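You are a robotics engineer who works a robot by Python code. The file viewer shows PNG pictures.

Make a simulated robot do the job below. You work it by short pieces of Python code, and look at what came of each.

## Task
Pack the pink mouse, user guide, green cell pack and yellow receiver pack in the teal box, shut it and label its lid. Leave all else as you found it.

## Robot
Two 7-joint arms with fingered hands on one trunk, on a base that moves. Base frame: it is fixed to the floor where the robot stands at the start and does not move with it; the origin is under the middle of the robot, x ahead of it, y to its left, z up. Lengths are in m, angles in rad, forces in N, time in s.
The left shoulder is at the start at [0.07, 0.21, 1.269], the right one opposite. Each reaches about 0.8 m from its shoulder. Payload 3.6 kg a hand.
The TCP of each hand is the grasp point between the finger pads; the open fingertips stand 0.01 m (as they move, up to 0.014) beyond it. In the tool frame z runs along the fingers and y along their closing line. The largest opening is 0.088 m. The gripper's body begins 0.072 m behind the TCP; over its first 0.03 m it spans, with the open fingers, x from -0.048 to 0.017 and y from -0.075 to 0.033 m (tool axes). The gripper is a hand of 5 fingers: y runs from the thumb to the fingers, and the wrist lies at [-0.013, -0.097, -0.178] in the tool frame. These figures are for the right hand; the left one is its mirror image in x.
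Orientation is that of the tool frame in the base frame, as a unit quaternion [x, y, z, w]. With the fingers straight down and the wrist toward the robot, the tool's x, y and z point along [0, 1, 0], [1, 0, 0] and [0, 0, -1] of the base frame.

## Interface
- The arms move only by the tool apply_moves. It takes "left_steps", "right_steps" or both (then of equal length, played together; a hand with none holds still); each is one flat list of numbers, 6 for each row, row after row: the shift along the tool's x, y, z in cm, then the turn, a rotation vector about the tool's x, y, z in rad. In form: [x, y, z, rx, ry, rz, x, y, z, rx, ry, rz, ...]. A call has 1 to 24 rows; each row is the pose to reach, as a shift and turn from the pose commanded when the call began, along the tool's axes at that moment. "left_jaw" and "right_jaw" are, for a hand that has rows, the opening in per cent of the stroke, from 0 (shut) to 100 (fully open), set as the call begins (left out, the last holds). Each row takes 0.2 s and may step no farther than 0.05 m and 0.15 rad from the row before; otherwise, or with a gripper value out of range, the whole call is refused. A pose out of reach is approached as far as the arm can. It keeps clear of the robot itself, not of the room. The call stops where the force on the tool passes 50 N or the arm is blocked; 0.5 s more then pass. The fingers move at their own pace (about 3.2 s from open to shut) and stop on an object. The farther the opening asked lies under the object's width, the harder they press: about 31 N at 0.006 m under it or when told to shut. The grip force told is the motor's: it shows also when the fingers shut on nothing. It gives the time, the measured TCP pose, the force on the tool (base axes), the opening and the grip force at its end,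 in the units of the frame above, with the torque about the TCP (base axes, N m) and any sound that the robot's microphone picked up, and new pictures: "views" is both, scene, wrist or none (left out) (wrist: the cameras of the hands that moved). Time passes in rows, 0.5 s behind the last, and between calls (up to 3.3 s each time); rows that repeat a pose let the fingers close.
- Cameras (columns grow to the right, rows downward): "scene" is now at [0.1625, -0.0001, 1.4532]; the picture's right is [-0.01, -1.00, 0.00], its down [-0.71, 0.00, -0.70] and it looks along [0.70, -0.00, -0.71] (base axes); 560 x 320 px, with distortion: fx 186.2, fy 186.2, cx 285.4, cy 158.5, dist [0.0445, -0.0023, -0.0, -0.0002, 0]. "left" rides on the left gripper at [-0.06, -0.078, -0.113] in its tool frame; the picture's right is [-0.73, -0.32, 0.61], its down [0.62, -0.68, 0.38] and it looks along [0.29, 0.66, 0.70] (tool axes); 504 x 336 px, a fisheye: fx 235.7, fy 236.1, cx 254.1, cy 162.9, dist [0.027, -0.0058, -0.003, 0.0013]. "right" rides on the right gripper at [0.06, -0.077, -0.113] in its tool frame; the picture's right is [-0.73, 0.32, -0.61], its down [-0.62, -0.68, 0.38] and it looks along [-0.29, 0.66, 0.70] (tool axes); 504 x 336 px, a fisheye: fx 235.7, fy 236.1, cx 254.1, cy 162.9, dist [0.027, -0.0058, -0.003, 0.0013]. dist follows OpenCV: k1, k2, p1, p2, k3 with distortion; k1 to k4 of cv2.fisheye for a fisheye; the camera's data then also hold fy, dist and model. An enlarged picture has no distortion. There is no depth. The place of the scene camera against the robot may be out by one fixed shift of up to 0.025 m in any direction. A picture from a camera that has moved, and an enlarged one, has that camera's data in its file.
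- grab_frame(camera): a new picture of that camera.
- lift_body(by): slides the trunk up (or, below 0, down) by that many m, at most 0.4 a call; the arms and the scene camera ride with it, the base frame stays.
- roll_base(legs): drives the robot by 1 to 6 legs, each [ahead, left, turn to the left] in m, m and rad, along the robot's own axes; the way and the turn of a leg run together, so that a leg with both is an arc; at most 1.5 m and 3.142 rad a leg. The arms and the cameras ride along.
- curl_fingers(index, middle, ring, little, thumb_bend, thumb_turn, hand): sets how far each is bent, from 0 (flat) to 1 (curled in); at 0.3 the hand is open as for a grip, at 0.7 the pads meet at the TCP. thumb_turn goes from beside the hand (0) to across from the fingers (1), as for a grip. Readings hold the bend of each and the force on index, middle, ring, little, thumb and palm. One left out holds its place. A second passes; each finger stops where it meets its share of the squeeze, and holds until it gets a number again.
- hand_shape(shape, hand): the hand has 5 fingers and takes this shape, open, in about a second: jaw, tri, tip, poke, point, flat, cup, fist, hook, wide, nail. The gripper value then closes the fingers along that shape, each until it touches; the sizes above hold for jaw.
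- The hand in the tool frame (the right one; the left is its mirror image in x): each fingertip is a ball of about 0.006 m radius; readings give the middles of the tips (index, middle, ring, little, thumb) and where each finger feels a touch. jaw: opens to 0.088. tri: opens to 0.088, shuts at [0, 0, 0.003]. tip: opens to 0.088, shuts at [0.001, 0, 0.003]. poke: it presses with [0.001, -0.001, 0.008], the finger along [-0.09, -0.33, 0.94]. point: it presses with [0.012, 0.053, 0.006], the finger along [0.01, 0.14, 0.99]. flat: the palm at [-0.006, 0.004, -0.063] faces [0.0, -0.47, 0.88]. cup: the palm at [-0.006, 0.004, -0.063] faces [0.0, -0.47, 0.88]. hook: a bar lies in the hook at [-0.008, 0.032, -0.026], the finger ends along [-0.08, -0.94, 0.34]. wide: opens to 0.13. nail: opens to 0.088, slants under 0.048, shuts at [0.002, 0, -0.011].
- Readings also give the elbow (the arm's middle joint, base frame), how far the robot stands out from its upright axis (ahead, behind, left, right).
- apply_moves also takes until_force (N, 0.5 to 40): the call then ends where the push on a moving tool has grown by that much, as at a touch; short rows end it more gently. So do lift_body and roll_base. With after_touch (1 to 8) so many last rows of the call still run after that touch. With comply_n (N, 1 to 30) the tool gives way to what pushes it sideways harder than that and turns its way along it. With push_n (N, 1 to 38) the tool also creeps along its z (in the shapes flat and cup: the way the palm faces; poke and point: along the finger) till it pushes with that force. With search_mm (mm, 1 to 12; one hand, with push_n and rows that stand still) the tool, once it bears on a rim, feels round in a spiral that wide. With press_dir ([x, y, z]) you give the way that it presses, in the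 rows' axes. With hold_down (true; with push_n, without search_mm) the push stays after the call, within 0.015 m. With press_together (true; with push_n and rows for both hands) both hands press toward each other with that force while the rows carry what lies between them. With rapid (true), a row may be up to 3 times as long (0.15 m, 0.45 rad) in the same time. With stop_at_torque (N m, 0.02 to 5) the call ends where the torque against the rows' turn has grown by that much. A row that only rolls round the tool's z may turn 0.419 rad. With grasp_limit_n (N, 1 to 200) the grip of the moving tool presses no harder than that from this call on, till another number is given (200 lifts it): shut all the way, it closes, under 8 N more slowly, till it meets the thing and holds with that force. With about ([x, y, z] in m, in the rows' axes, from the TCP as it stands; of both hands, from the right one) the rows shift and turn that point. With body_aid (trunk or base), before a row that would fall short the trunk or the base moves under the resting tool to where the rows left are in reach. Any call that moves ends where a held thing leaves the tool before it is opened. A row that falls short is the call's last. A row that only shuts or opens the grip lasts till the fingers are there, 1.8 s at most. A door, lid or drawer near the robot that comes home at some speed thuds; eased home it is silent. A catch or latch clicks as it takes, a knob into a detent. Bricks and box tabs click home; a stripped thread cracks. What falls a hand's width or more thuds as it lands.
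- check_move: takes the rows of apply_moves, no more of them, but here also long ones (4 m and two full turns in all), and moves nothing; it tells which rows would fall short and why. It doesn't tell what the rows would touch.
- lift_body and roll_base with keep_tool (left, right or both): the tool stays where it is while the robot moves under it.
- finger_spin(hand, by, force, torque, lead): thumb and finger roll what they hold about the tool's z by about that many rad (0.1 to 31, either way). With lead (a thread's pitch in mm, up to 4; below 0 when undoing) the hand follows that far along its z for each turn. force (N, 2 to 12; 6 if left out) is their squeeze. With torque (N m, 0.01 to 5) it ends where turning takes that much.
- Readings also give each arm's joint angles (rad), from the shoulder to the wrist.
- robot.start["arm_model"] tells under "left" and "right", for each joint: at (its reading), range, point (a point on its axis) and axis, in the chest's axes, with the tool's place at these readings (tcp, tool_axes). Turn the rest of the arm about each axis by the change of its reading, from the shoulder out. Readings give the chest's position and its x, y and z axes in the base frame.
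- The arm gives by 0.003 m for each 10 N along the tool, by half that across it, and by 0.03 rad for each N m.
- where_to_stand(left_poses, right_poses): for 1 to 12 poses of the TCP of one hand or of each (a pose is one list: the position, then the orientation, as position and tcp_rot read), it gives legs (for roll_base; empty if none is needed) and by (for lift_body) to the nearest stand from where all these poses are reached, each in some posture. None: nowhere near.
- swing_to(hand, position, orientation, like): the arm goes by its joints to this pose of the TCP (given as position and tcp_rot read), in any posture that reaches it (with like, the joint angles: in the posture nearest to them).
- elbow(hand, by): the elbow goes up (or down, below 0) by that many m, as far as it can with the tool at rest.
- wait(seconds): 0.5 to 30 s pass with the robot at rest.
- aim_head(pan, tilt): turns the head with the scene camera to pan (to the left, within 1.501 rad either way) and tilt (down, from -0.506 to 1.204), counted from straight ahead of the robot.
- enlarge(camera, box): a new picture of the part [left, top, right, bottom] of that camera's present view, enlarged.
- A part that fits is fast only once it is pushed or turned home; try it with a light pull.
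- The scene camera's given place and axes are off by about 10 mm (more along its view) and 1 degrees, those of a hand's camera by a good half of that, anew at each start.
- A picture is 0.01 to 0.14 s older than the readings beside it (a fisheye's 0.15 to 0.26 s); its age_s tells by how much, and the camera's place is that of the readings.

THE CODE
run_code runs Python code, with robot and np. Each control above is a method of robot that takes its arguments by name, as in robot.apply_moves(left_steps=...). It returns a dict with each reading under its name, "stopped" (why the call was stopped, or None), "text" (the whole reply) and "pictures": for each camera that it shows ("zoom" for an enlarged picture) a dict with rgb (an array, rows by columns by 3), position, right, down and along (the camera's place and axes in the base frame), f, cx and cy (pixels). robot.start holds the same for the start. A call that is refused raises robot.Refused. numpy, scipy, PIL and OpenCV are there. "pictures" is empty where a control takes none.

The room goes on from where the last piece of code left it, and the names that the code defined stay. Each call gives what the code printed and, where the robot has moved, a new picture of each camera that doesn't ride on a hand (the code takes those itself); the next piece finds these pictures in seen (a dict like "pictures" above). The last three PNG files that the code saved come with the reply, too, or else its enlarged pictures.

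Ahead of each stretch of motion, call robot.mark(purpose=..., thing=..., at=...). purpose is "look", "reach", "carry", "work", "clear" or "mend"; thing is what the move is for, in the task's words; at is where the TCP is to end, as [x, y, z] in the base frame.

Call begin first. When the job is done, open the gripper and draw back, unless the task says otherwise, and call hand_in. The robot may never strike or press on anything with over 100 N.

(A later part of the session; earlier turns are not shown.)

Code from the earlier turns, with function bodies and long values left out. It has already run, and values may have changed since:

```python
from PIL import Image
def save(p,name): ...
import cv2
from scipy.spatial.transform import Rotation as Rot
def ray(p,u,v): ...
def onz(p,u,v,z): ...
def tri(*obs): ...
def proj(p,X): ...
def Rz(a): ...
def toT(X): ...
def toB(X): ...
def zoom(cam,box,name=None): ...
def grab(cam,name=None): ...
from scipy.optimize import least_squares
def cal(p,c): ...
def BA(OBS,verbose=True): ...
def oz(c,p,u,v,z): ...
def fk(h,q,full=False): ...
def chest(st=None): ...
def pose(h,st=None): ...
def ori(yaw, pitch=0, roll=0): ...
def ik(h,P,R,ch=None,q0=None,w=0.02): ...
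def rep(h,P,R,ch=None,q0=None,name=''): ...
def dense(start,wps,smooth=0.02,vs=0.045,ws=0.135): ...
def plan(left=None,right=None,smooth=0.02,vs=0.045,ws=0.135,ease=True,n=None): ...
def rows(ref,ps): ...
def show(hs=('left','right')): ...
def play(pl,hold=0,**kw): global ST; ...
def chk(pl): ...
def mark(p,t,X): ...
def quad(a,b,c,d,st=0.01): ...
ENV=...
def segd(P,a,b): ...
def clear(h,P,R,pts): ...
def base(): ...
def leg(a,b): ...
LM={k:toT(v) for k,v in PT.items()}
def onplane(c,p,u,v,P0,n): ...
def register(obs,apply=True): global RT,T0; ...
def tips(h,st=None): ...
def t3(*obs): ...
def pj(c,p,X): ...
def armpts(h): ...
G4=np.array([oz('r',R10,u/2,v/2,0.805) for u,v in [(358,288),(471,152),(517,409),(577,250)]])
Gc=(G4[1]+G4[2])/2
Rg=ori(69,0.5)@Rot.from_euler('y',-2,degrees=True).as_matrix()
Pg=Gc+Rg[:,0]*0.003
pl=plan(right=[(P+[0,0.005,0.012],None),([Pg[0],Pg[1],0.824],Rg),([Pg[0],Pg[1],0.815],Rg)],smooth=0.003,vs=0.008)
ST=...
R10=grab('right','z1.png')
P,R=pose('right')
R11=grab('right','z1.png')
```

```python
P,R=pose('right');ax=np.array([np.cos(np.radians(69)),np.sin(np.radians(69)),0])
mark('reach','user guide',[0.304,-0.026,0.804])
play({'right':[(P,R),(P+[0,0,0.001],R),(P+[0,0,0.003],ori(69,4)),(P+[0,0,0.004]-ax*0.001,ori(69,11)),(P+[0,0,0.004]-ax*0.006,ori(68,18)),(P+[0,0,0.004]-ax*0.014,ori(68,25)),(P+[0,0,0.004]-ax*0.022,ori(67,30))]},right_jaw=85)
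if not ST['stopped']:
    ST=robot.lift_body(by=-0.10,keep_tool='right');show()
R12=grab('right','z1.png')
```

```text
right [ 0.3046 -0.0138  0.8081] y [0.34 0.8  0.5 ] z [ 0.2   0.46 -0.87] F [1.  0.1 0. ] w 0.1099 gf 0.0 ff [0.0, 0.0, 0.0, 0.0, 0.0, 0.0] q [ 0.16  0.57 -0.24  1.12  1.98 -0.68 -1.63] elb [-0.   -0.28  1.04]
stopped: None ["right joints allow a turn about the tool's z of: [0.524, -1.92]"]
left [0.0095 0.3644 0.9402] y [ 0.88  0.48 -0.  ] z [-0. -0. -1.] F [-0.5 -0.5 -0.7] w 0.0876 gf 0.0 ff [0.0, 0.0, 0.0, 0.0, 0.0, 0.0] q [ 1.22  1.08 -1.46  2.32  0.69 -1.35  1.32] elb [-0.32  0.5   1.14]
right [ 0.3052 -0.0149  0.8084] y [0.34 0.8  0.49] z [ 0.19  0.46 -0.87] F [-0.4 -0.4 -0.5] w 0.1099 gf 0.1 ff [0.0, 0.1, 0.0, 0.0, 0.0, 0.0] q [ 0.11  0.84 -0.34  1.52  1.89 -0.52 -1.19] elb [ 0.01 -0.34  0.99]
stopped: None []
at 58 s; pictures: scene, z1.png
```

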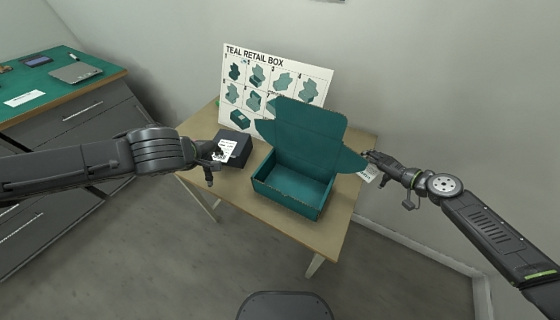

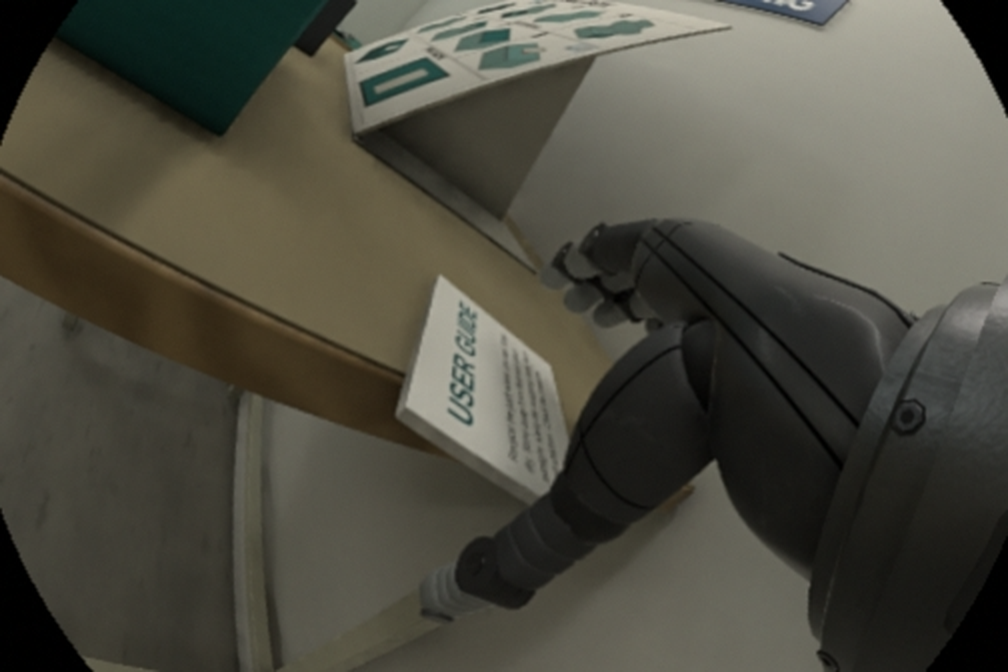

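```python
print(t3(('r',R11,349/2,491/2),('r',R12,404/2,405/2)),t3(('r',R11,487/2,250/2),('r',R12,441/2,276/2)))
print('edge at guide',t3(('r',R11,373/2,434/2),('r',R12,403/2,376/2)))
print([oz('r',R11,u/2,v/2,0.8045) for u,v in [(349,491),(487,250),(536,602)]],[oz('r',R11,u/2,v/2,0.80) for u,v in [(200,389),(373,434),(660,489)]])
Rp=ori(66,68);Pp=np.array([0.3065,-0.0275,0.8035])
pl=plan(right=[(Pp,Rp)],ws=0.11);chk(pl)
```

```text
(array([ 0.2622, -0.0303,  0.8045]), array([0.0004, 0.0004])) (array([0.2999, 0.0663, 0.8044]), array([0.0004, 0.0004]))
edge at guide (array([ 0.2682, -0.0128,  0.8005]), array([0.0004, 0.0004]))
[array([ 0.2625, -0.0305,  0.8045]), array([0.2994, 0.0663, 0.8045]), array([ 0.3263, -0.0557,  0.8045])] [array([ 0.2211, -0.0155,  0.8   ]), array([ 0.2687, -0.0127,  0.8   ]), array([ 0.4078, -0.0079,  0.8   ])]
every row is in reach
right fingertips at the last pose, as now bent (base frame): [[0.587, -0.038, 0.86], [0.589, -0.053, 0.861], [0.586, -0.066, 0.863], [0.569, -0.08, 0.866], [0.541, -0.045, 0.748]]
at 58 s; pictures: scene
```

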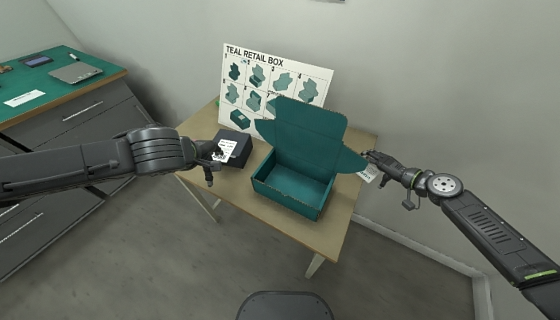

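```python
Rp=ori(68,68);Pp=np.array([0.303,-0.0268,0.8035])
mark('reach','user guide',Pp)
play(plan(right=[(Pp,Rp)],ws=0.10),right_jaw=22,grasp_limit_n=15);print(tips('right'))
R13=grab('right','z1.png')
```

```text
right [ 0.3024 -0.0262  0.8027] y [0.14 0.35 0.93] z [ 0.34  0.86 -0.37] F [ 0.3 -0.4  0.9] w 0.0294 gf 0.1 ff [0.0, 0.0, 0.1, 0.0, 0.0, 0.1] q [ 0.14  0.38  0.16  0.94  2.4  -1.24 -2.11] elb [-0.02 -0.24  0.92]
stopped: None ["right joints allow a turn about the tool's z of: [1.745, -0.524]"]
[[ 0.3015 -0.0148  0.8209]
 [ 0.3148 -0.0209  0.8205]
 [ 0.3268 -0.0273  0.8221]
 [ 0.3346 -0.0406  0.8276]
 [ 0.3009 -0.0322  0.7832]]
at 60 s; pictures: scene, z1.png
```

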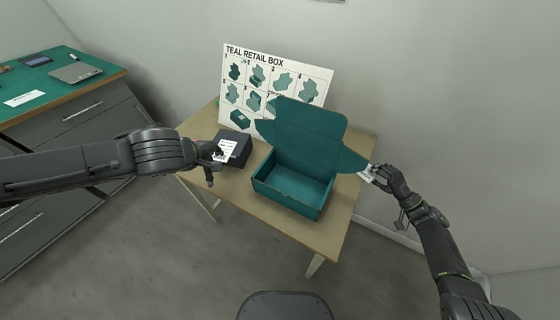

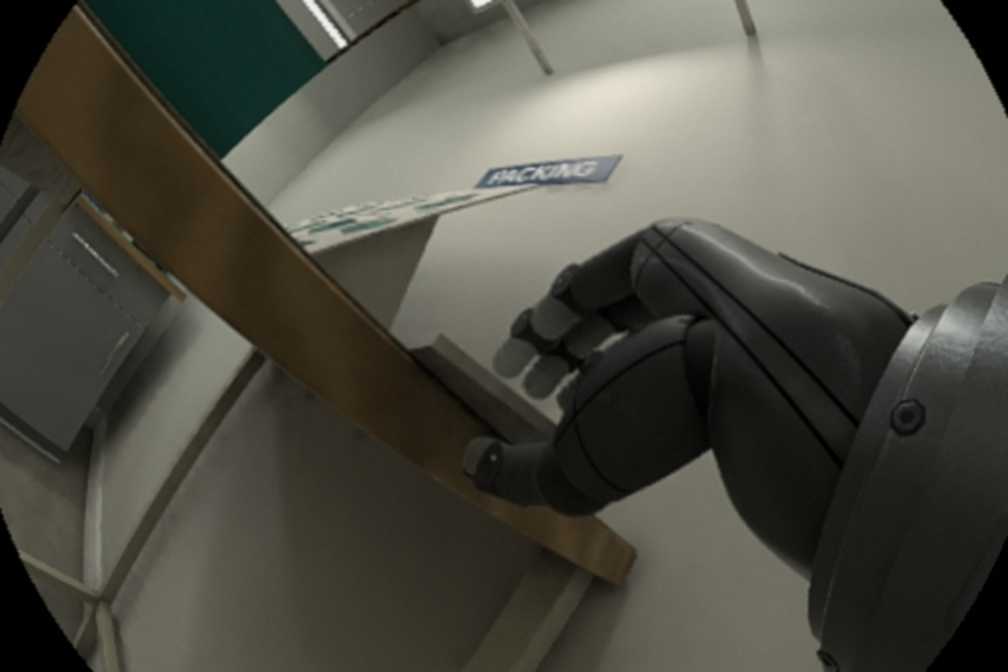

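```python
ST=robot.apply_moves(right_steps=[0,0.1,0.05,0,0,0]*6,right_jaw=0,grasp_limit_n=15);show(['right']);print(ST['right_fingertips'])
if ST['right_finger forces'][4]>4:
    mark('carry','user guide',[0.11,0.2,0.88])
    P,R=pose('right')
    play(plan(right=[(P+[0,0.002,0.02],ori(68,72)),(P+[0,0.012,0.05],ori(68,72))],vs=0.012,smooth=0.005));print(ST['right_fingertips'])
R14=grab('right','z1.png');Z14=zoom('scene',[335,140,415,200],'z2.png')
```

```text
right [ 0.3027 -0.0262  0.8035] y [0.13 0.35 0.93] z [ 0.35  0.86 -0.37] F [0.5 0.4 2.9] w 0.0027 gf 14.9 ff [8.3, 3.3, 5.0, 0.0, 13.5, 0.1] q [ 0.15  0.38  0.16  0.94  2.4  -1.24 -2.11] elb [-0.02 -0.24  0.91]
stopped: None ['left_mean force: [-0.01, 0.03, 0.14]', 'right_mean force: [-0.09, 0.02, 1.1]', 'right_touch: [[0.0048, 0.0023, 0.0056], [-0.0104, 0.0035, 0.0063], [-0.0231, 0.0016, 0.003], -, [-0.0001, -0.0061, -0.0021]]', "right joints allow a turn about the tool's z of: [1.745, -0.524]"]
[[0.0047, 0.0064, 0.0038], [-0.0085, 0.0058, 0.0037], [-0.0233, 0.0046, 0.0017], [-0.0353, 0.0028, -0.0108], [0.0005, -0.0081, 0.0016]]
right [ 0.3014 -0.0133  0.8543] y [0.12 0.29 0.95] z [ 0.36  0.88 -0.32] F [-0.3  0.   0.6] w 0.0022 gf 15.0 ff [8.9, 1.8, 2.0, 0.0, 12.8, 0.0] q [ 0.08  0.38  0.17  1.18  2.44 -1.11 -2.01] elb [-0.04 -0.25  0.91]
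stopped: None ['right_touch: [[0.0059, 0.0024, 0.0037], [-0.0079, 0.0004, 0.0024], [-0.023, -0.0022, 0.0004], -, [0.001, -0.004, 0.0012]]', "right joints allow a turn about the tool's z of: [1.745, -1.396]"]
[[0.0061, 0.006, 0.0042], [-0.0088, 0.0056, 0.0035], [-0.0229, 0.0023, -0.0004], [-0.0353, 0.0028, -0.0108], [0.0014, -0.0087, 0.0023]]
at 64 s; pictures: scene, z1.png, z2.png
```

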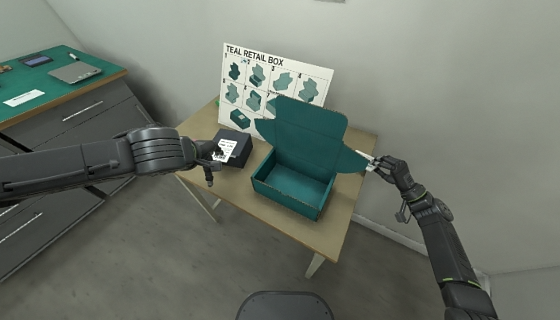

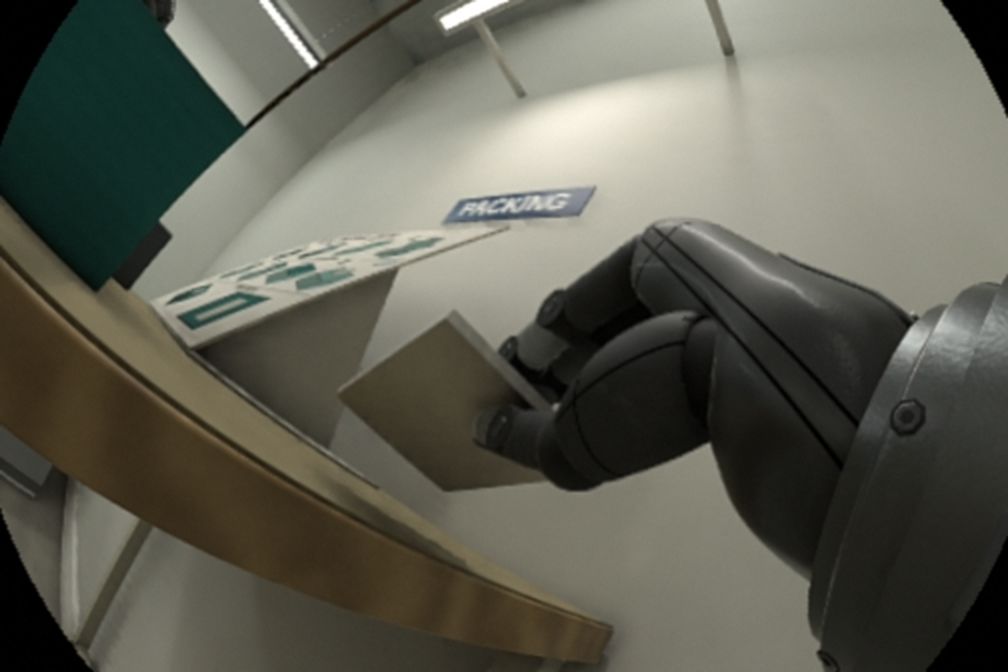

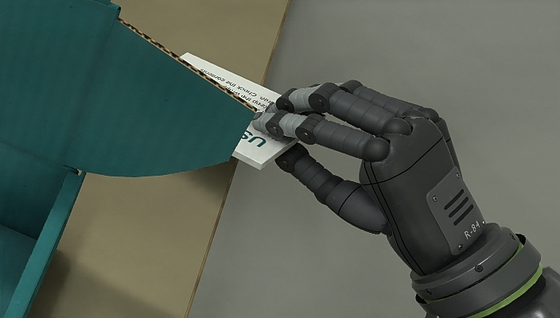

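```python
GM=np.array([[0.035,0,-0.022],[0.035,0,0.079],[-0.035,0,0.079],[-0.035,0,-0.022]])
def fitrigid(h,M,obs,prior=(0.01,0.004,0.01,0.5,0.5,0.5)):
    P,R=pose(h)
    def pts(x): return Rot.from_rotvec(x[3:]).apply(M)+x[:3]
    def f(x):
        W=P+pts(x)@R.T
        return np.r_[np.concatenate([(pj(c,p,W[i])[0]-[u,v])/np.hypot(1.2,p['f']*0.002) for i,c,p,u,v in obs]),x/np.array(prior)]
    s=least_squares(f,np.zeros(6),x_scale=0.01);print(s.x,s.fun.round(1));return pts(s.x)
Gt=fitrigid('right',GM,[(0,'r',R14,452/2,316/2),(1,'r',R14,339/2,394/2),(2,'r',R14,445/2,489/2),(0,'s',Z14,259,168),(2,'s',Z14,187,53)]);print(Gt)
HAND=np.array([[0,-.02,-.005],[0,-.04,-.03],[0,-.045,-.06],[-.013,-.075,-.09],[.017,-.06,-.085],[-.048,-.05,-.09],[-.048,.03,-.04],[.02,.04,-.04],[.06,-.085,-.105],[-.013,-.125,-.15]])
for p in (25,30,35):
    R=ori(91,p);w=Gt@R.T;print(p,w.round(3).tolist());P=np.array([0.11,0.19,0.806-w[:,2].min()]);print(P,(P+HAND@R.T).round(3).tolist())
```

```text
[-0.001  -0.0001  0.0091 -0.0473  0.0213  0.1043] [-0.6  0.1  0.1  0.1  0.3 -0.3  0.9 -0.6 -0.2  0.6 -0.1 -0.   0.9 -0.1  0.   0.2]
[[ 0.0334  0.0024 -0.0137]
 [ 0.0353  0.0073  0.0871]
 [-0.0343  0.0001  0.0888]
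 [-0.0362 -0.0048 -0.0121]]
25 [[-0.033, -0.004, 0.013], [-0.036, 0.043, -0.076], [0.034, 0.038, -0.08], [0.036, -0.009, 0.009]]
[0.11   0.19   0.8864] [[0.11, 0.17, 0.883], [0.111, 0.141, 0.897], [0.111, 0.124, 0.922], [0.125, 0.084, 0.936], [0.095, 0.099, 0.938], [0.159, 0.107, 0.947], [0.158, 0.201, 0.935], [0.09, 0.209, 0.94], [0.052, 0.068, 0.946], [0.126, 0.014, 0.97]]
30 [[-0.033, -0.005, 0.013], [-0.036, 0.049, -0.072], [0.034, 0.045, -0.077], [0.036, -0.01, 0.008]]
[0.11   0.19   0.8828] [[0.11, 0.17, 0.877], [0.111, 0.14, 0.889], [0.111, 0.121, 0.912], [0.125, 0.08, 0.923], [0.095, 0.095, 0.926], [0.16, 0.103, 0.936], [0.158, 0.197, 0.932], [0.09, 0.204, 0.937], [0.052, 0.063, 0.931], [0.126, 0.007, 0.95]]
35 [[-0.033, -0.006, 0.013], [-0.036, 0.055, -0.067], [0.033, 0.052, -0.073], [0.036, -0.01, 0.007]]
[0.11   0.19   0.8787] [[0.11, 0.171, 0.871], [0.111, 0.14, 0.88], [0.111, 0.119, 0.902], [0.125, 0.077, 0.909], [0.095, 0.092, 0.914], [0.16, 0.098, 0.924], [0.158, 0.192, 0.929], [0.09, 0.199, 0.934], [0.052, 0.059, 0.916], [0.126, 0.002, 0.93]]
at 64 s; pictures: none, as the robot has not moved
```

```python
pl=plan(right=[([0.29,-0.04,0.89],ori(75,50)),([0.125,-0.04,0.92],ori(85,38)),([0.105,-0.01,0.985],ori(88,35)),([0.11,0.12,0.98],ori(91,35)),([0.112,0.175,0.93],ori(91,35))],smooth=0.015,vs=0.033,ws=0.11);chk(pl)
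allE=np.vstack(list(ENV.values()));q=np.array(ST['right_joint angles']);mins=[]
for P,R in pl['right']:
    q,e,a,pts=ik('right',P,R,None,q);W=P+Gt@R.T
    mins.append((round(min(segd(allE,W[i],W[(i+1)%4]) for i in range(4)),3),min(clear('right',P,R,pts).values())))
print(mins,q)
if min(m[0] for m in mins)>0.012 and min(m[1][0] for m in mins)>0.008:
    mark('carry','user guide',[0.113,0.187,0.879])
    play(pl);print(ST['right_fingertips'])
R15=grab('right','z1.png');Z15=zoom('scene',[240,130,380,230],'z2.png')
```

```text
every row is in reach
right fingertips at the last pose, as now bent (base frame): [[0.669, 0.226, 0.929], [0.675, 0.212, 0.93], [0.678, 0.198, 0.931], [0.678, 0.184, 0.939], [0.661, 0.216, 0.923]]
[(np.float64(0.098), (0.119, 'lid')), (np.float64(0.092), (0.117, 'lid')), (np.float64(0.086), (0.118, 'lid')), (np.float64(0.08), (0.118, 'lid')), (np.float64(0.062), (0.11, 'lid')), (np.float64(0.044), (0.1, 'lid')), (np.float64(0.038), (0.094, 'lid')), (np.float64(0.041), (0.093, 'lid')), (np.float64(0.044), (0.097, 'lid')), (np.float64(0.041), (0.096, 'lid')), (np.float64(0.031), (0.092, 'lid')), (np.float64(0.031), (0.087, 'lid')), (np.float64(0.026), (0.069, 'lid')), (np.float64(0.036), (0.052, 'lid')), (np.float64(0.037), (0.041, 'lid')), (np.float64(0.034), (0.031, 'lid')), (np.float64(0.026), (0.021, 'lid')), (np.float64(0.026), (0.017, 'lid')), (np.float64(0.026), (0.016, 'lid'))] [ 0.3149  0.6595 -0.6125  2.073   1.1975 -0.67   -0.447 ]
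right [0.1145 0.1731 0.9295] y [-0.02  0.82  0.58] z [-0.01  0.58 -0.82] F [-0.3  0.1 -0.8] w 0.0018 gf 14.6 ff [9.2, 1.5, 2.6, 0.1, 13.5, 0.1] q [ 0.39  0.75 -0.73  2.08  1.22 -0.56 -0.4 ] elb [ 0.05 -0.29  0.98]
stopped: None ['right_touch: [[0.0062, 0.0024, 0.0042], [-0.0087, -0.0001, 0.0036], [-0.0233, -0.0036, -0.0005], -, [0.0008, -0.0038, 0.0016]]', "right joints allow a turn about the tool's z of: [1.396, -4.712]"]
[[0.0059, 0.0056, 0.0038], [-0.0089, 0.0038, 0.0026], [-0.0239, 0.0014, 0.0002], [-0.0353, 0.0028, -0.0108], [0.0004, -0.007, 0.0021]]
at 68 s; pictures: scene, z1.png, z2.png
```

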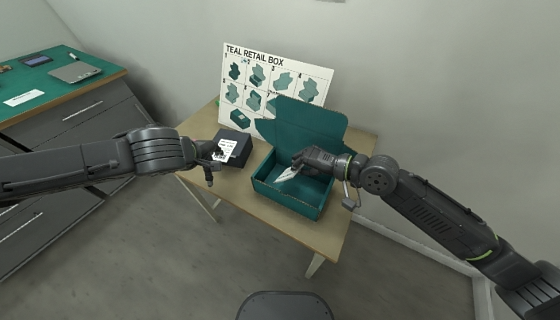

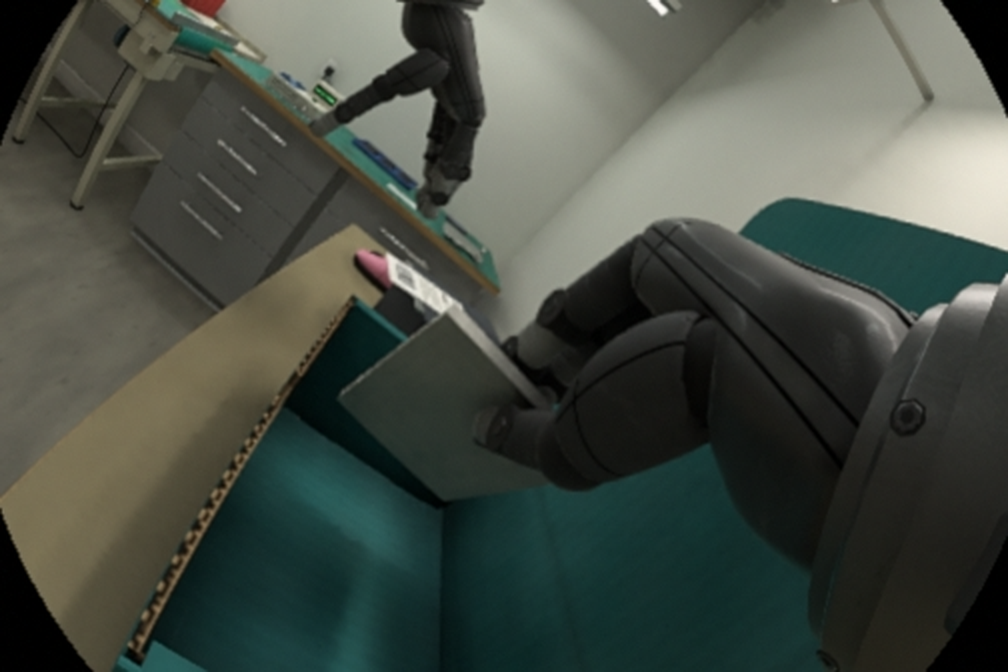

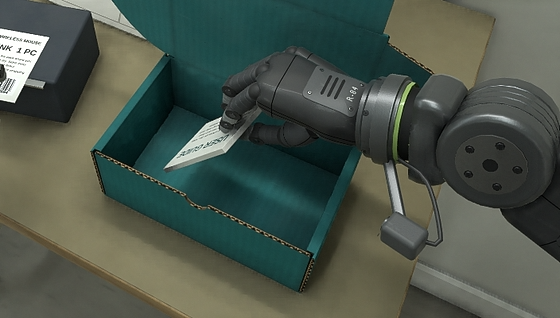

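```python
play(plan(right=[([0.114,0.185,0.8815],ori(91,35))],vs=0.013));
mark('clear','user guide',[0.11,0.17,0.89])
P,R=pose('right')
play({'right':[(P,R),(P,R),(P+[0,-.002,0],R),(P+[0,-.006,.002],R),(P+[0,-.012,.005],R),(P+[0,-.016,.008],R)]},right_jaw=40)
R15=grab('right','z1.png');Z15=zoom('scene',[240,130,380,230],'z2.png')
```

```text
right [0.1135 0.1853 0.882 ] y [-0.02  0.82  0.58] z [-0.01  0.58 -0.82] F [ 0.1 -0.4  0.3] w 0.002 gf 15.1 ff [9.7, 2.5, 1.7, 0.0, 12.7, 0.0] q [ 0.36  0.7  -0.8   1.95  1.27 -0.47 -0.56] elb [ 0.04 -0.28  0.96]
stopped: None ['right_touch: [[0.0023, 0.0028, 0.0021], [-0.0062, 0.0004, 0.0034], [-0.0213, -0.0043, -0.0009], -, [-0.0005, -0.0043, 0.0008]]', "right joints allow a turn about the tool's z of: [1.222, -4.712]"]
right [0.113  0.1716 0.889 ] y [-0.02  0.82  0.58] z [-0.01  0.58 -0.82] F [ 0.1 -0.3  0.1] w 0.0526 gf 0.0 ff [0.0, 0.1, 0.0, 0.0, 0.0, 0.1] q [ 0.35  0.75 -0.78  2.    1.3  -0.47 -0.56] elb [ 0.04 -0.29  0.98]
stopped: None ["right joints allow a turn about the tool's z of: [1.396, -4.712]"]
at 72 s; pictures: scene, z1.png, z2.png
```

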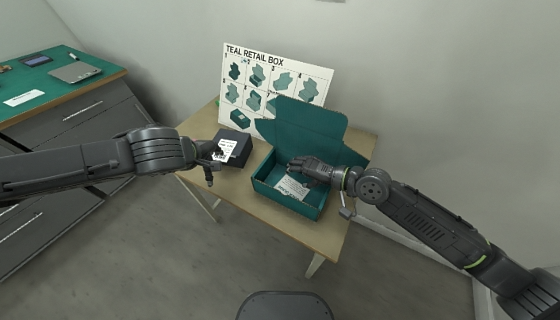

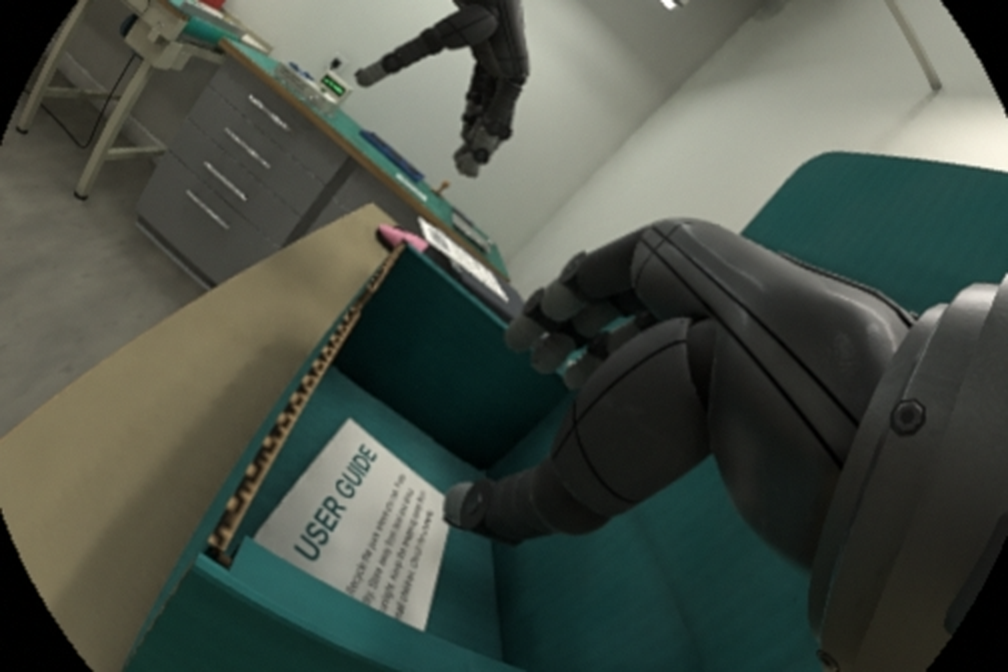

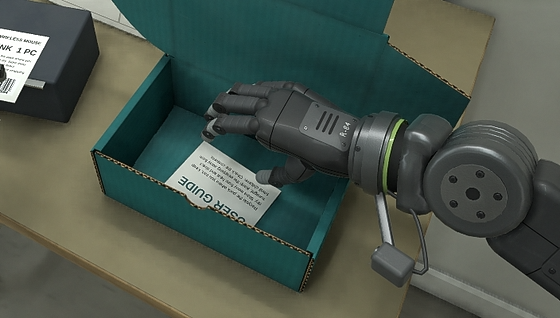

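```python
print('guide',[oz('s',Z15,u,v,.808) for u,v in [(164,186),(254,229),(284,191)]],oz('r',R15,351/2,419/2,.808))
ql=np.array([0.66,0.83,-0.9,1.3,1.5,-1.0,-1.2])
for cx,cy,cz,hd in [(-.27,.42,1.19,0),(-.25,.45,1.19,0),(-.26,.48,1.19,-10),(-.27,.50,1.19,-15)]:
    ch=(np.array([cx,cy,cz]),Rz(np.radians(hd)));print(ch[0],hd)
    for n,P,R in [('mouse',[.063,.603,.812],ori(-97)),('green',[.345,.695,.81],ori(-26)),('yellow',[.422,.684,.81],ori(-36)),('box0',[.115,.18,.825],ori(0)),('box0up',[.115,.18,.92],ori(0)),('box90',[.12,.15,.825],ori(-90)),('box90up',[.12,.15,.92],ori(-90)),('box60',[.115,.22,.825],ori(-60))]:
        q,e,a,pts=ik('left',P,R,ch,ql);print('  ',n,q.round(2),round(e,3),round(a,3),pts[3].round(2),min(clear('left',P,R,pts).values()))
```

```text
guide [array([0.0872, 0.2402, 0.808 ]), array([0.0904, 0.1383, 0.808 ]), array([0.1428, 0.1305, 0.808 ])] [0.0887 0.2365 0.808 ]
[-0.27  0.42  1.19] 0
   mouse [ 0.47  1.12 -0.97  2.06  1.55 -1.   -1.06] 0.0 0.0 [-0.12  0.9   1.06] (0.104, 'disp')
   green [ 0.73  0.69 -0.76  1.23  1.06 -0.89 -0.21] 0.0 0.0 [-0.02  0.81  1.02] (0.056, 'board')
   yellow [ 1.14  0.29 -0.88  0.24  1.5  -0.87 -1.01] 0.001 0.003 [0.08 0.7  1.08] (0.039, 'board')
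   box0 [ 1.23 -0.38 -1.91  1.3   0.68 -1.39  1.9 ] 0.008 0.069 [0.05 0.49 1.09] (0.002, 'box')
   box0up [ 1.6  -0.38 -1.89  1.47  1.01 -1.39  1.98] 0.01 0.074 [0.07 0.49 1.19] (0.064, 'lid')
   box90 [ 0.82 -0.3  -1.23  1.08  0.92 -1.05 -0.42] 0.0 0.0 [0.01 0.51 1.  ] (-0.001, 'lid')
   box90up [ 0.97 -0.28 -1.19  1.26  0.99 -1.22 -0.26] 0.0 0.0 [0.04 0.52 1.04] (-0.001, 'lid')
   box60 [ 0.49 -0.13 -1.06  1.57  0.32 -1.26  0.11] 0.0 0.0 [-0.05  0.57  0.93] (-0.002, 'box')
[-0.25  0.45  1.19] 0
   mouse [ 0.45  1.08 -1.    2.14  1.43 -0.99 -0.92] 0.0 0.0 [-0.1   0.92  1.05] (0.104, 'disp')
   green [ 0.64  0.68 -0.7   1.38  0.93 -0.94 -0.08] 0.0 0.0 [-0.01  0.84  1.  ] (0.056, 'board')
   yellow [ 0.98  0.46 -0.91  0.75  1.32 -0.86 -0.62] 0.0 0.0 [0.07 0.77 1.05] (0.039, 'board')
   box0 [ 0.42 -0.38 -1.24  1.3  -0.32 -1.39  1.25] 0.02 0.197 [-0.06  0.52  0.94] (0.002, 'box')
   box0up [ 1.52 -0.38 -1.83  1.47  0.93 -1.39  1.96] 0.021 0.154 [0.09 0.52 1.17] (0.064, 'lid')
   box90 [ 0.84 -0.38 -1.29  1.    0.92 -1.   -0.36] 0.0 0.0 [0.03 0.52 1.01] (-0.001, 'lid')
   box90up [ 0.96 -0.38 -1.2   1.19  0.94 -1.2  -0.23] 0.0 0.0 [0.05 0.52 1.04] (-0.001, 'lid')
   box60 [ 0.48 -0.21 -1.1   1.52  0.26 -1.26  0.15] 0.0 0.0 [-0.04  0.57  0.93] (-0.002, 'box')
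[-0.26  0.48  1.19] -10
   mouse [ 0.35  1.22 -0.99  2.23  1.38 -0.81 -0.78] 0.0 0.0 [-0.05  0.94  1.08] (0.104, 'disp')
   green [ 0.45  0.83 -0.54  1.53  0.88 -0.93  0.05] 0.0 0.0 [-0.    0.87  1.  ] (0.056, 'board')
   yellow [ 0.84  0.69 -0.83  1.    1.25 -0.85 -0.42] 0.0 0.0 [0.07 0.82 1.04] (0.039, 'board')
   box0 [ 1.25 -0.38 -1.9   1.19  0.74 -1.39  1.96] 0.01 0.088 [0.07 0.49 1.1 ] (0.002, 'box')
   box0up [ 1.62 -0.38 -1.91  1.36  1.08 -1.39  2.03] 0.011 0.088 [0.09 0.49 1.19] (0.064, 'lid')
   box90 [ 0.84 -0.29 -1.18  1.02  0.85 -1.01 -0.31] 0.0 0.0 [0.04 0.52 1.01] (-0.001, 'lid')
   box90up [ 0.99 -0.27 -1.14  1.21  0.91 -1.2  -0.16] 0.0 0.0 [0.07 0.53 1.04] (-0.001, 'lid')
   box60 [ 0.5  -0.15 -1.02  1.53  0.22 -1.27  0.23] 0.0 0.0 [-0.01  0.58  0.93] (-0.002, 'box')
[-0.27  0.5   1.19] -15
   mouse [ 0.32  1.27 -0.99  2.25  1.33 -0.74 -0.7 ] 0.0 0.0 [-0.03  0.95  1.09] (0.104, 'disp')
   green [ 0.36  0.87 -0.46  1.56  0.86 -0.92  0.11] 0.0 0.0 [0.   0.88 1.01] (0.056, 'board')
   yellow [ 0.78  0.77 -0.79  1.06  1.24 -0.83 -0.35] 0.0 0.0 [0.07 0.83 1.04] (0.039, 'board')
   box0 [ 1.27 -0.38 -1.92  1.1   0.79 -1.39  1.96] 0.007 0.059 [0.06 0.48 1.1 ] (0.002, 'box')
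   box0up [ 1.64 -0.38 -1.95  1.27  1.14 -1.39  2.03] 0.007 0.056 [0.08 0.48 1.2 ] (0.064, 'lid')
   box90 [ 0.87 -0.26 -1.15  0.98  0.86 -0.99 -0.29] 0.0 0.0 [0.04 0.53 1.01] (-0.001, 'lid')
   box90up [ 1.01 -0.22 -1.11  1.18  0.91 -1.18 -0.14] 0.0 0.0 [0.07 0.53 1.05] (-0.001, 'lid')
   box60 [ 0.53 -0.12 -0.97  1.5   0.22 -1.26  0.27] 0.0 0.0 [-0.    0.58  0.94] (-0.002, 'box')
at 72 s; pictures: none, as the robot has not moved
```

```python
pl=plan(right=[([0.105,0.15,0.95],None),([0.10,-0.21,0.975],ori(88,30))],smooth=0.02);chk(pl)
mark('clear','user guide',[0.10,-0.21,0.975])
play(pl)
if not ST['stopped']:
    mark('reach','green cell pack',[0.345,0.695,0.812])
    b=base();mid=[-0.325,0.22,np.radians(10)];end=[-.27,.47,np.radians(-8)]
    print(leg(b,mid),leg(mid,end),leg(b,end))
    L=np.array(leg(b,end));rel=Rz(-b[2])@(pose('left')[0]-[b[0],b[1],0]);relr=Rz(-b[2])@(pose('right')[0]-[b[0],b[1],0])
    for f in np.linspace(0,1,9):
        t=L[2]*f;p=np.r_[b[:2],0]+Rz(b[2]+t/2)@np.r_[L[:2]*f,0]*np.sinc(t/2/np.pi);Rr=Rz(b[2]+t);print(p.round(3),(p+Rr@rel).round(3),(p+Rr@relr).round(3),(p+Rr@[.23,-.2,0]).round(3),(p+Rr@[.23,.2,0]).round(3))
```

```text
every row is in reach
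right fingertips at the last pose, as now bent (base frame): [[0.338, 0.078, 0.99], [0.343, 0.065, 0.99], [0.348, 0.052, 0.993], [0.35, 0.039, 1.002], [0.287, 0.05, 0.958]]
right [ 0.0999 -0.213   0.9784] y [0.03 0.87 0.5 ] z [ 0.01  0.5  -0.87] F [-1.  -0.1  0.7] w 0.052 gf 0.0 ff [0.0, 0.1, 0.0, 0.1, 0.1, 0.1] q [-0.99  0.73  1.04  2.12  2.27 -1.32 -1.32] elb [-0.18 -0.45  1.06]
stopped: None ["right joints allow a turn about the tool's z of: [1.047, -0.349]"]
[0.05157032683580307, 0.23117228683534888, -0.32299937497793063] [0.05959951583380739, 0.2500289766388845, -0.3141592653589793] [0.11526945796569749, 0.4796575193979899, -0.6371586403369099]
[-0.298 -0.014  0.   ] [0.009 0.364 0.938] [ 0.1   -0.213  0.978] [-0.   -0.08  0.  ] [-0.191  0.271  0.   ]
[-0.311  0.046  0.   ] [0.024 0.398 0.938] [ 0.069 -0.184  0.978] [-0.02  -0.044  0.   ] [-0.182  0.322  0.   ]
[-0.32   0.107  0.   ] [0.042 0.431 0.938] [ 0.041 -0.152  0.978] [-0.037 -0.005  0.   ] [-0.169  0.372  0.   ]
[-0.324  0.168  0.   ] [0.063 0.463 0.938] [ 0.015 -0.119  0.978] [-0.05   0.034  0.   ] [-0.153  0.421  0.   ]
[-0.323  0.23   0.   ] [0.086 0.493 0.938] [-0.007 -0.083  0.978] [-0.061  0.074  0.   ] [-0.132  0.468  0.   ]
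[-0.317  0.291  0.   ] [0.112 0.521 0.938] [-0.027 -0.046  0.978] [-0.068  0.115  0.   ] [-0.108  0.513  0.   ]
[-0.306  0.352  0.   ] [0.14  0.547 0.938] [-0.044 -0.007  0.978] [-0.072  0.157  0.   ] [-0.08   0.557  0.   ]
[-0.29   0.412  0.   ] [0.169 0.57  0.938] [-0.058  0.033  0.978] [-0.073  0.198  0.   ] [-0.049  0.598  0.   ]
[-0.27  0.47  0.  ] [0.201 0.592 0.938] [-0.069  0.074  0.978] [-0.07  0.24  0.  ] [-0.014  0.636  0.   ]
at 75 s; pictures: scene
```

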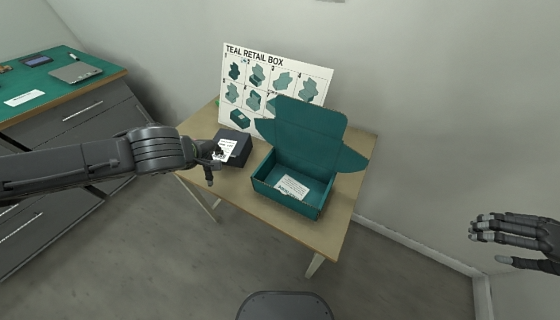

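```python
ST=robot.roll_base(legs=[leg(base(),[-.275,.47,np.radians(-7)])]);show();print(base())
L16=grab('left','z1.png');S16=ST['pictures']['scene']
def box_around(c,p,X,m=8):
    u=pj(c,p,X);H,W=p['rgb'].shape[:2];return [int(max(0,u[:,0].min()-m)),int(max(0,u[:,1].min()-m)),int(min(W,u[:,0].max()+m)),int(min(H,u[:,1].max()+m))]
keys=['labTL','labTR','labBR','labBL','boxFLt','boxFLb','boxFRt','boxFRb','boxBRt','boxBLt']
Z16=zoom('scene',box_around('s',S16,[LM[k] for k in keys]),'z2.png');print({k:pj('s',Z16,LM[k])[0].round() for k in keys})
```

```text
left [0.1954 0.6012 0.9383] y [ 0.99 -0.12  0.  ] z [ 0.  0. -1.] F [-0.6  0.2 -0.3] w 0.0876 gf 0.1 ff [0.0, 0.0, 0.0, 0.1, 0.0, 0.1] q [ 1.22  1.08 -1.46  2.32  0.69 -1.35  1.32] elb [0.01 0.9  1.13]
right [-0.0623  0.0778  0.9787] y [0.52 0.69 0.5 ] z [ 0.3   0.4  -0.87] F [-0.6  0.6  0.4] w 0.052 gf 0.0 ff [0.0, 0.1, 0.0, 0.0, 0.1, 0.0] q [-0.99  0.73  1.04  2.12  2.26 -1.32 -1.32] elb [-0.42  0.05  1.06]
stopped: None []
[-0.2766  0.4677 -0.1195]
{'labTL': array([ 26., 156.]), 'labTR': array([ 91., 135.]), 'labBR': array([132., 229.]), 'labBL': array([ 61., 258.]), 'boxFLt': array([268., 227.]), 'boxFLb': array([249., 262.]), 'boxFRt': array([535., 194.]), 'boxFRb': array([485., 232.]), 'boxBRt': array([455.,  60.]), 'boxBLt': array([226.,  84.])}
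at 79 s; pictures: scene, z1.png, z2.png
```

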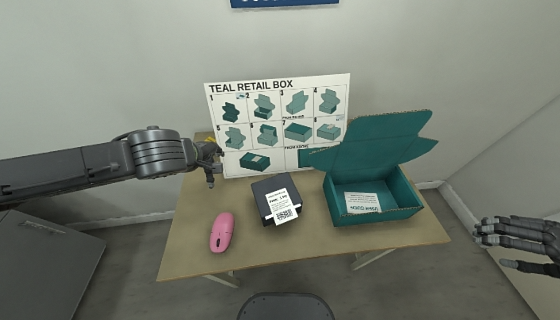

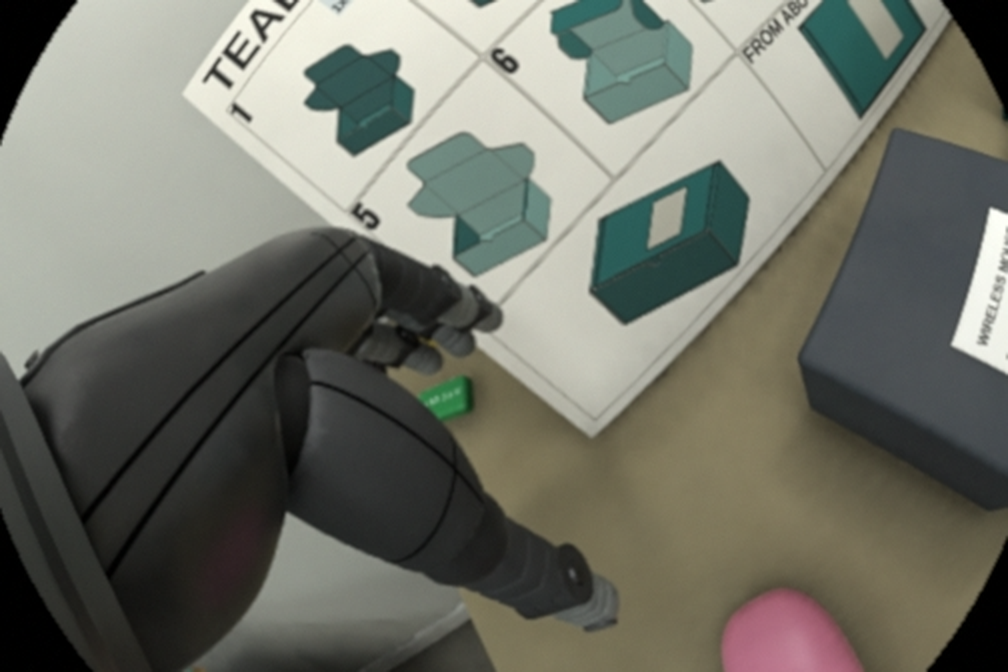

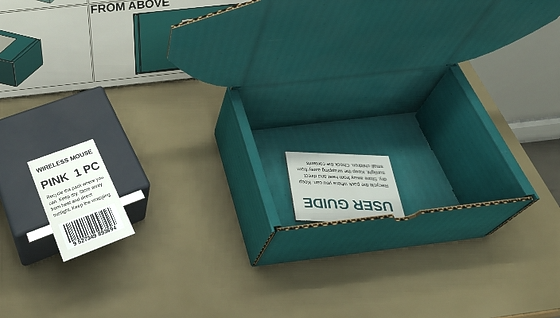

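```python
register([('labTL','s',Z16,26,162),('labTR','s',Z16,94,139),('labBR','s',Z16,135,233),('labBL','s',Z16,63,262),('boxFLt','s',Z16,272,229),('boxFLb','s',Z16,252,266),('boxFRt','s',Z16,538,196),('boxFRb','s',Z16,487,236),('boxBRt','s',Z16,457,64),('boxBLt','s',Z16,228,88),('boardBL','l',L16,591/2,437/2),('boardTL','l',L16,182/2,94/2),('labTL','l',L16,951/2,344/2)])
Z16b=zoom('scene',[185,125,235,165],'z2.png')
print([oz('l',L16,u/2,v/2,0.813) for u,v in [(465,376),(467,404),(420,397)]])
ST=robot.hand_shape(shape='tri',hand='left')
pl=plan(left=[([0.25,0.69,0.92],ori(-18)),([0.335,0.697,0.85],ori(-26))]);chk(pl)
mark('reach','green cell pack',[0.345,0.695,0.811])
play(pl,left_jaw=60);print(ST['left_fingertips'])
L17=grab('left','z1.png')
```

```text
shift [-0.0022 -0.0009  0.0043] res [ 0.6 -0.7 -1.5  0.  -0.6  0.5 -0.4  0.5 -0.8  1.4 -0.6  0.1 -0.2  0.4  0.  -0.9 -0.6 -1.  -0.4 -0.3  1.8 -0.1 -0.5 -3.6  4.3 -4.5]
[array([0.3492, 0.6744, 0.813 ]), array([0.3281, 0.6834, 0.813 ]), array([0.3688, 0.7193, 0.813 ])]
every row is in reach
left fingertips at the last pose, as now bent (base frame): [[1.223, 0.202, 0.848], [1.237, 0.201, 0.847], [1.251, 0.257, 0.892], [1.261, 0.259, 0.897], [1.231, 0.301, 0.849]]
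left [0.3342 0.697  0.8517] y [ 0.9  -0.44  0.  ] z [ 0.  0. -1.] F [ 0.  -0.4  0.5] w 0.0534 gf 0.1 ff [0.1, 0.1, 0.0, 0.1, 0.1, 0.1] q [ 1.17  1.06 -1.53  1.57  1.16 -0.64  0.34] elb [0.02 0.9  1.12]
stopped: None ["left joints allow a turn about the tool's z of: [1.396, -2.269]"]
[[-0.0067, 0.0324, 0.0036], [0.0071, 0.0309, 0.0025], [0.0203, -0.0062, -0.0456], [0.0297, -0.0066, -0.052], [0.0002, -0.0337, 0.0041]]
at 82 s; pictures: scene, z2.png, z1.png
```

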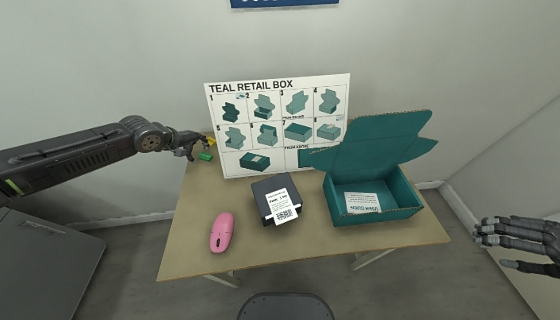

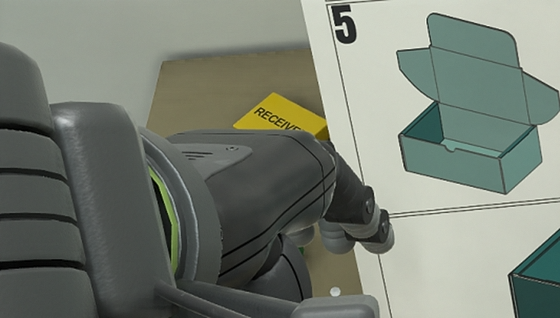

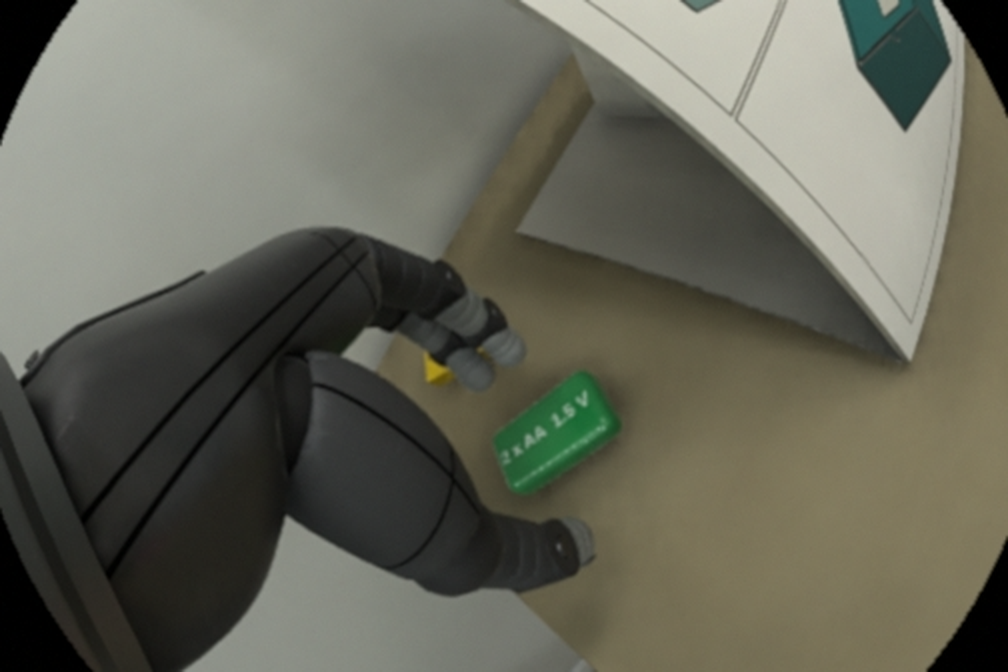

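```python
ZL17=zoom('left',[235,172,322,259],'z1.png');Z17=zoom('scene',[182,130,232,166],'z2.png')
def ortho(c,p,x0,x1,y0,y1,z,res=0.0004,name=None,step=0.01):
    xs=np.arange(x1,x0,-res);ys=np.arange(y1,y0,-res);Yg,Xg=np.meshgrid(ys,xs)
    Zg=z(Xg,Yg) if callable(z) else np.full_like(Xg,z)
    uv=pj(c,p,np.stack([Xg,Yg,Zg],-1).reshape(-1,3)).reshape(*Xg.shape,2).astype(np.float32)
    im=cv2.remap(p['rgb'],uv[...,0],uv[...,1],cv2.INTER_CUBIC);ov=im.copy()
    for x in np.arange(np.ceil(x0/step)*step,x1,step):
        v=int(round((x1-x)/res));cv2.line(ov,(0,v),(im.shape[1],v),(255,255,255),1)
    for y in np.arange(np.ceil(y0/step)*step,y1,step):
        u=int(round((y1-y)/res));cv2.line(ov,(u,0),(u,im.shape[0]),(255,255,255),1)
    im=cv2.addWeighted(im,.75,ov,.25,0)
    for x in np.arange(np.ceil(x0/step/2)*step*2,x1,step*2): cv2.putText(im,'%.2f'%x,(2,int((x1-x)/res)+4),0,.4,(255,255,0),1)
    for y in np.arange(np.ceil(y0/step/2)*step*2,y1,step*2): cv2.putText(im,'%.2f'%y,(int((y1-y)/res)-14,12),0,.4,(255,255,0),1)
    if name: Image.fromarray(im).save(name)
    return im
Image.fromarray(np.hstack([ortho('l',ZL17,.30,.48,.64,.76,.813,.0003),ortho('s',Z17,.30,.48,.64,.76,.813,.0003),ortho('s',Z16b,.30,.48,.64,.76,.813,.0003)])).save('z3.png')
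```

```text
at 82 s; pictures: z1.png, z2.png, z3.png
```

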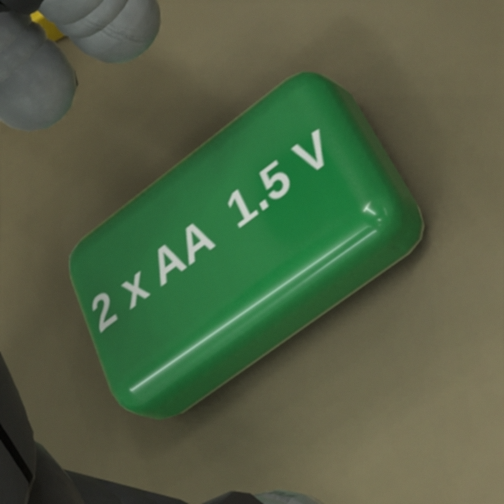

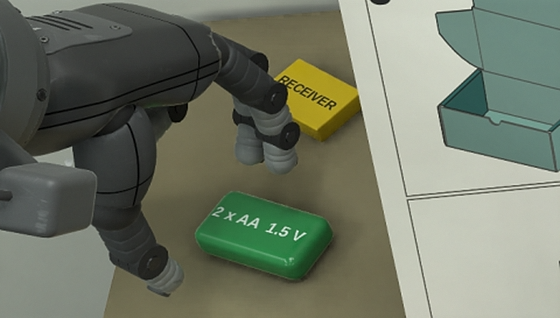

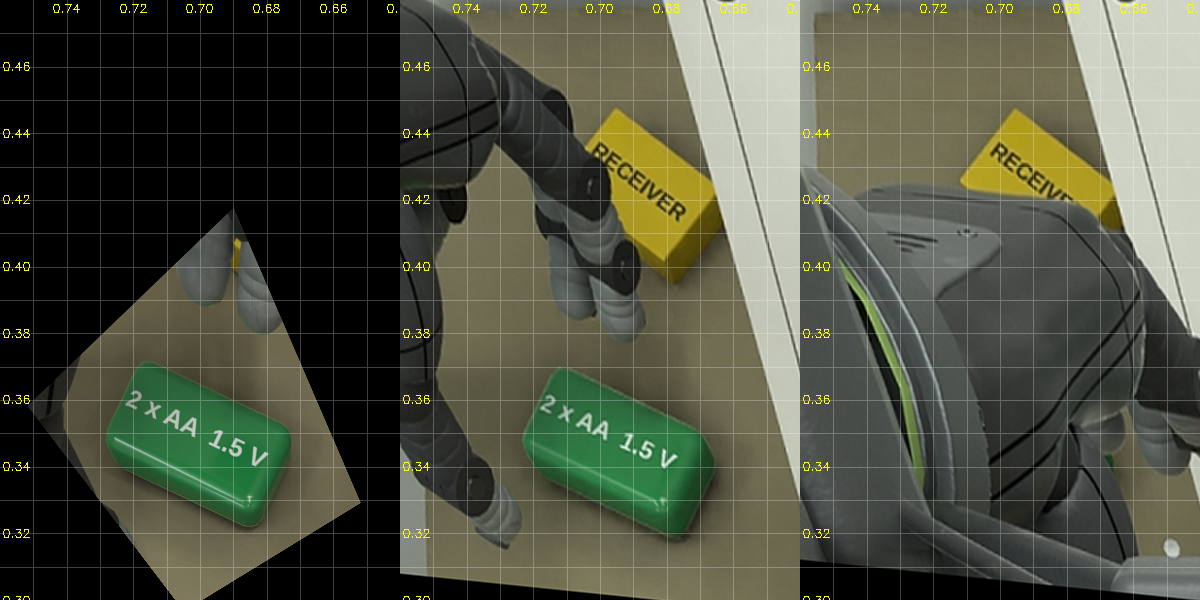

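```python
Pg=np.array([0.3485,0.699,0.8105]);Rg=ori(-26)
mark('reach','green cell pack',Pg)
play(plan(left=[(Pg+[0,0,.018],Rg),(Pg,Rg)],vs=0.012,smooth=0.005),left_jaw=52)
ST=robot.apply_moves(left_steps=[0]*6,left_jaw=10,grasp_limit_n=12);show(['left']);print(tips('left'))
L18=grab('left','z1.png')
```

```text
left [0.3473 0.6995 0.8098] y [ 0.9  -0.44  0.  ] z [-0. -0. -1.] F [-0.3 -1.2 -0.3] w 0.0443 gf 0.1 ff [0.8, 0.2, 0.1, 0.0, 0.0, 0.1] q [ 1.11  0.97 -1.54  1.41  1.2  -0.55  0.25] elb [0.03 0.88 1.1 ]
stopped: None ['left_touch: [[-0.0102, 0.031, 0.0102], -, -, -, -]', "left joints allow a turn about the tool's z of: [0.0, -2.269]"]
left [0.3471 0.6995 0.8101] y [ 0.9  -0.44  0.  ] z [-0. -0. -1.] F [-0.6  0.4  1.9] w 0.022 gf 11.7 ff [7.2, 5.8, 0.0, 0.0, 14.8, 0.1] q [ 1.11  0.97 -1.54  1.42  1.2  -0.56  0.26] elb [0.03 0.88 1.1 ]
stopped: None ['left_mean force: [0.25, -0.22, 2.03]', 'left_touch: [[-0.0069, 0.0142, 0.0039], [0.0084, 0.0149, 0.0037], -, -, [-0.0011, -0.0155, 0.0047]]', 'right_mean force: [-0.08, -0.18, 0.02]', "left joints allow a turn about the tool's z of: [0.0, -2.269]"]
[[0.3596 0.6849 0.8058]
 [0.3672 0.6992 0.8065]
 [0.3515 0.7218 0.8604]
 [0.3544 0.7301 0.8664]
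 [0.3307 0.7074 0.8071]]
at 85 s; pictures: scene, z1.png
```

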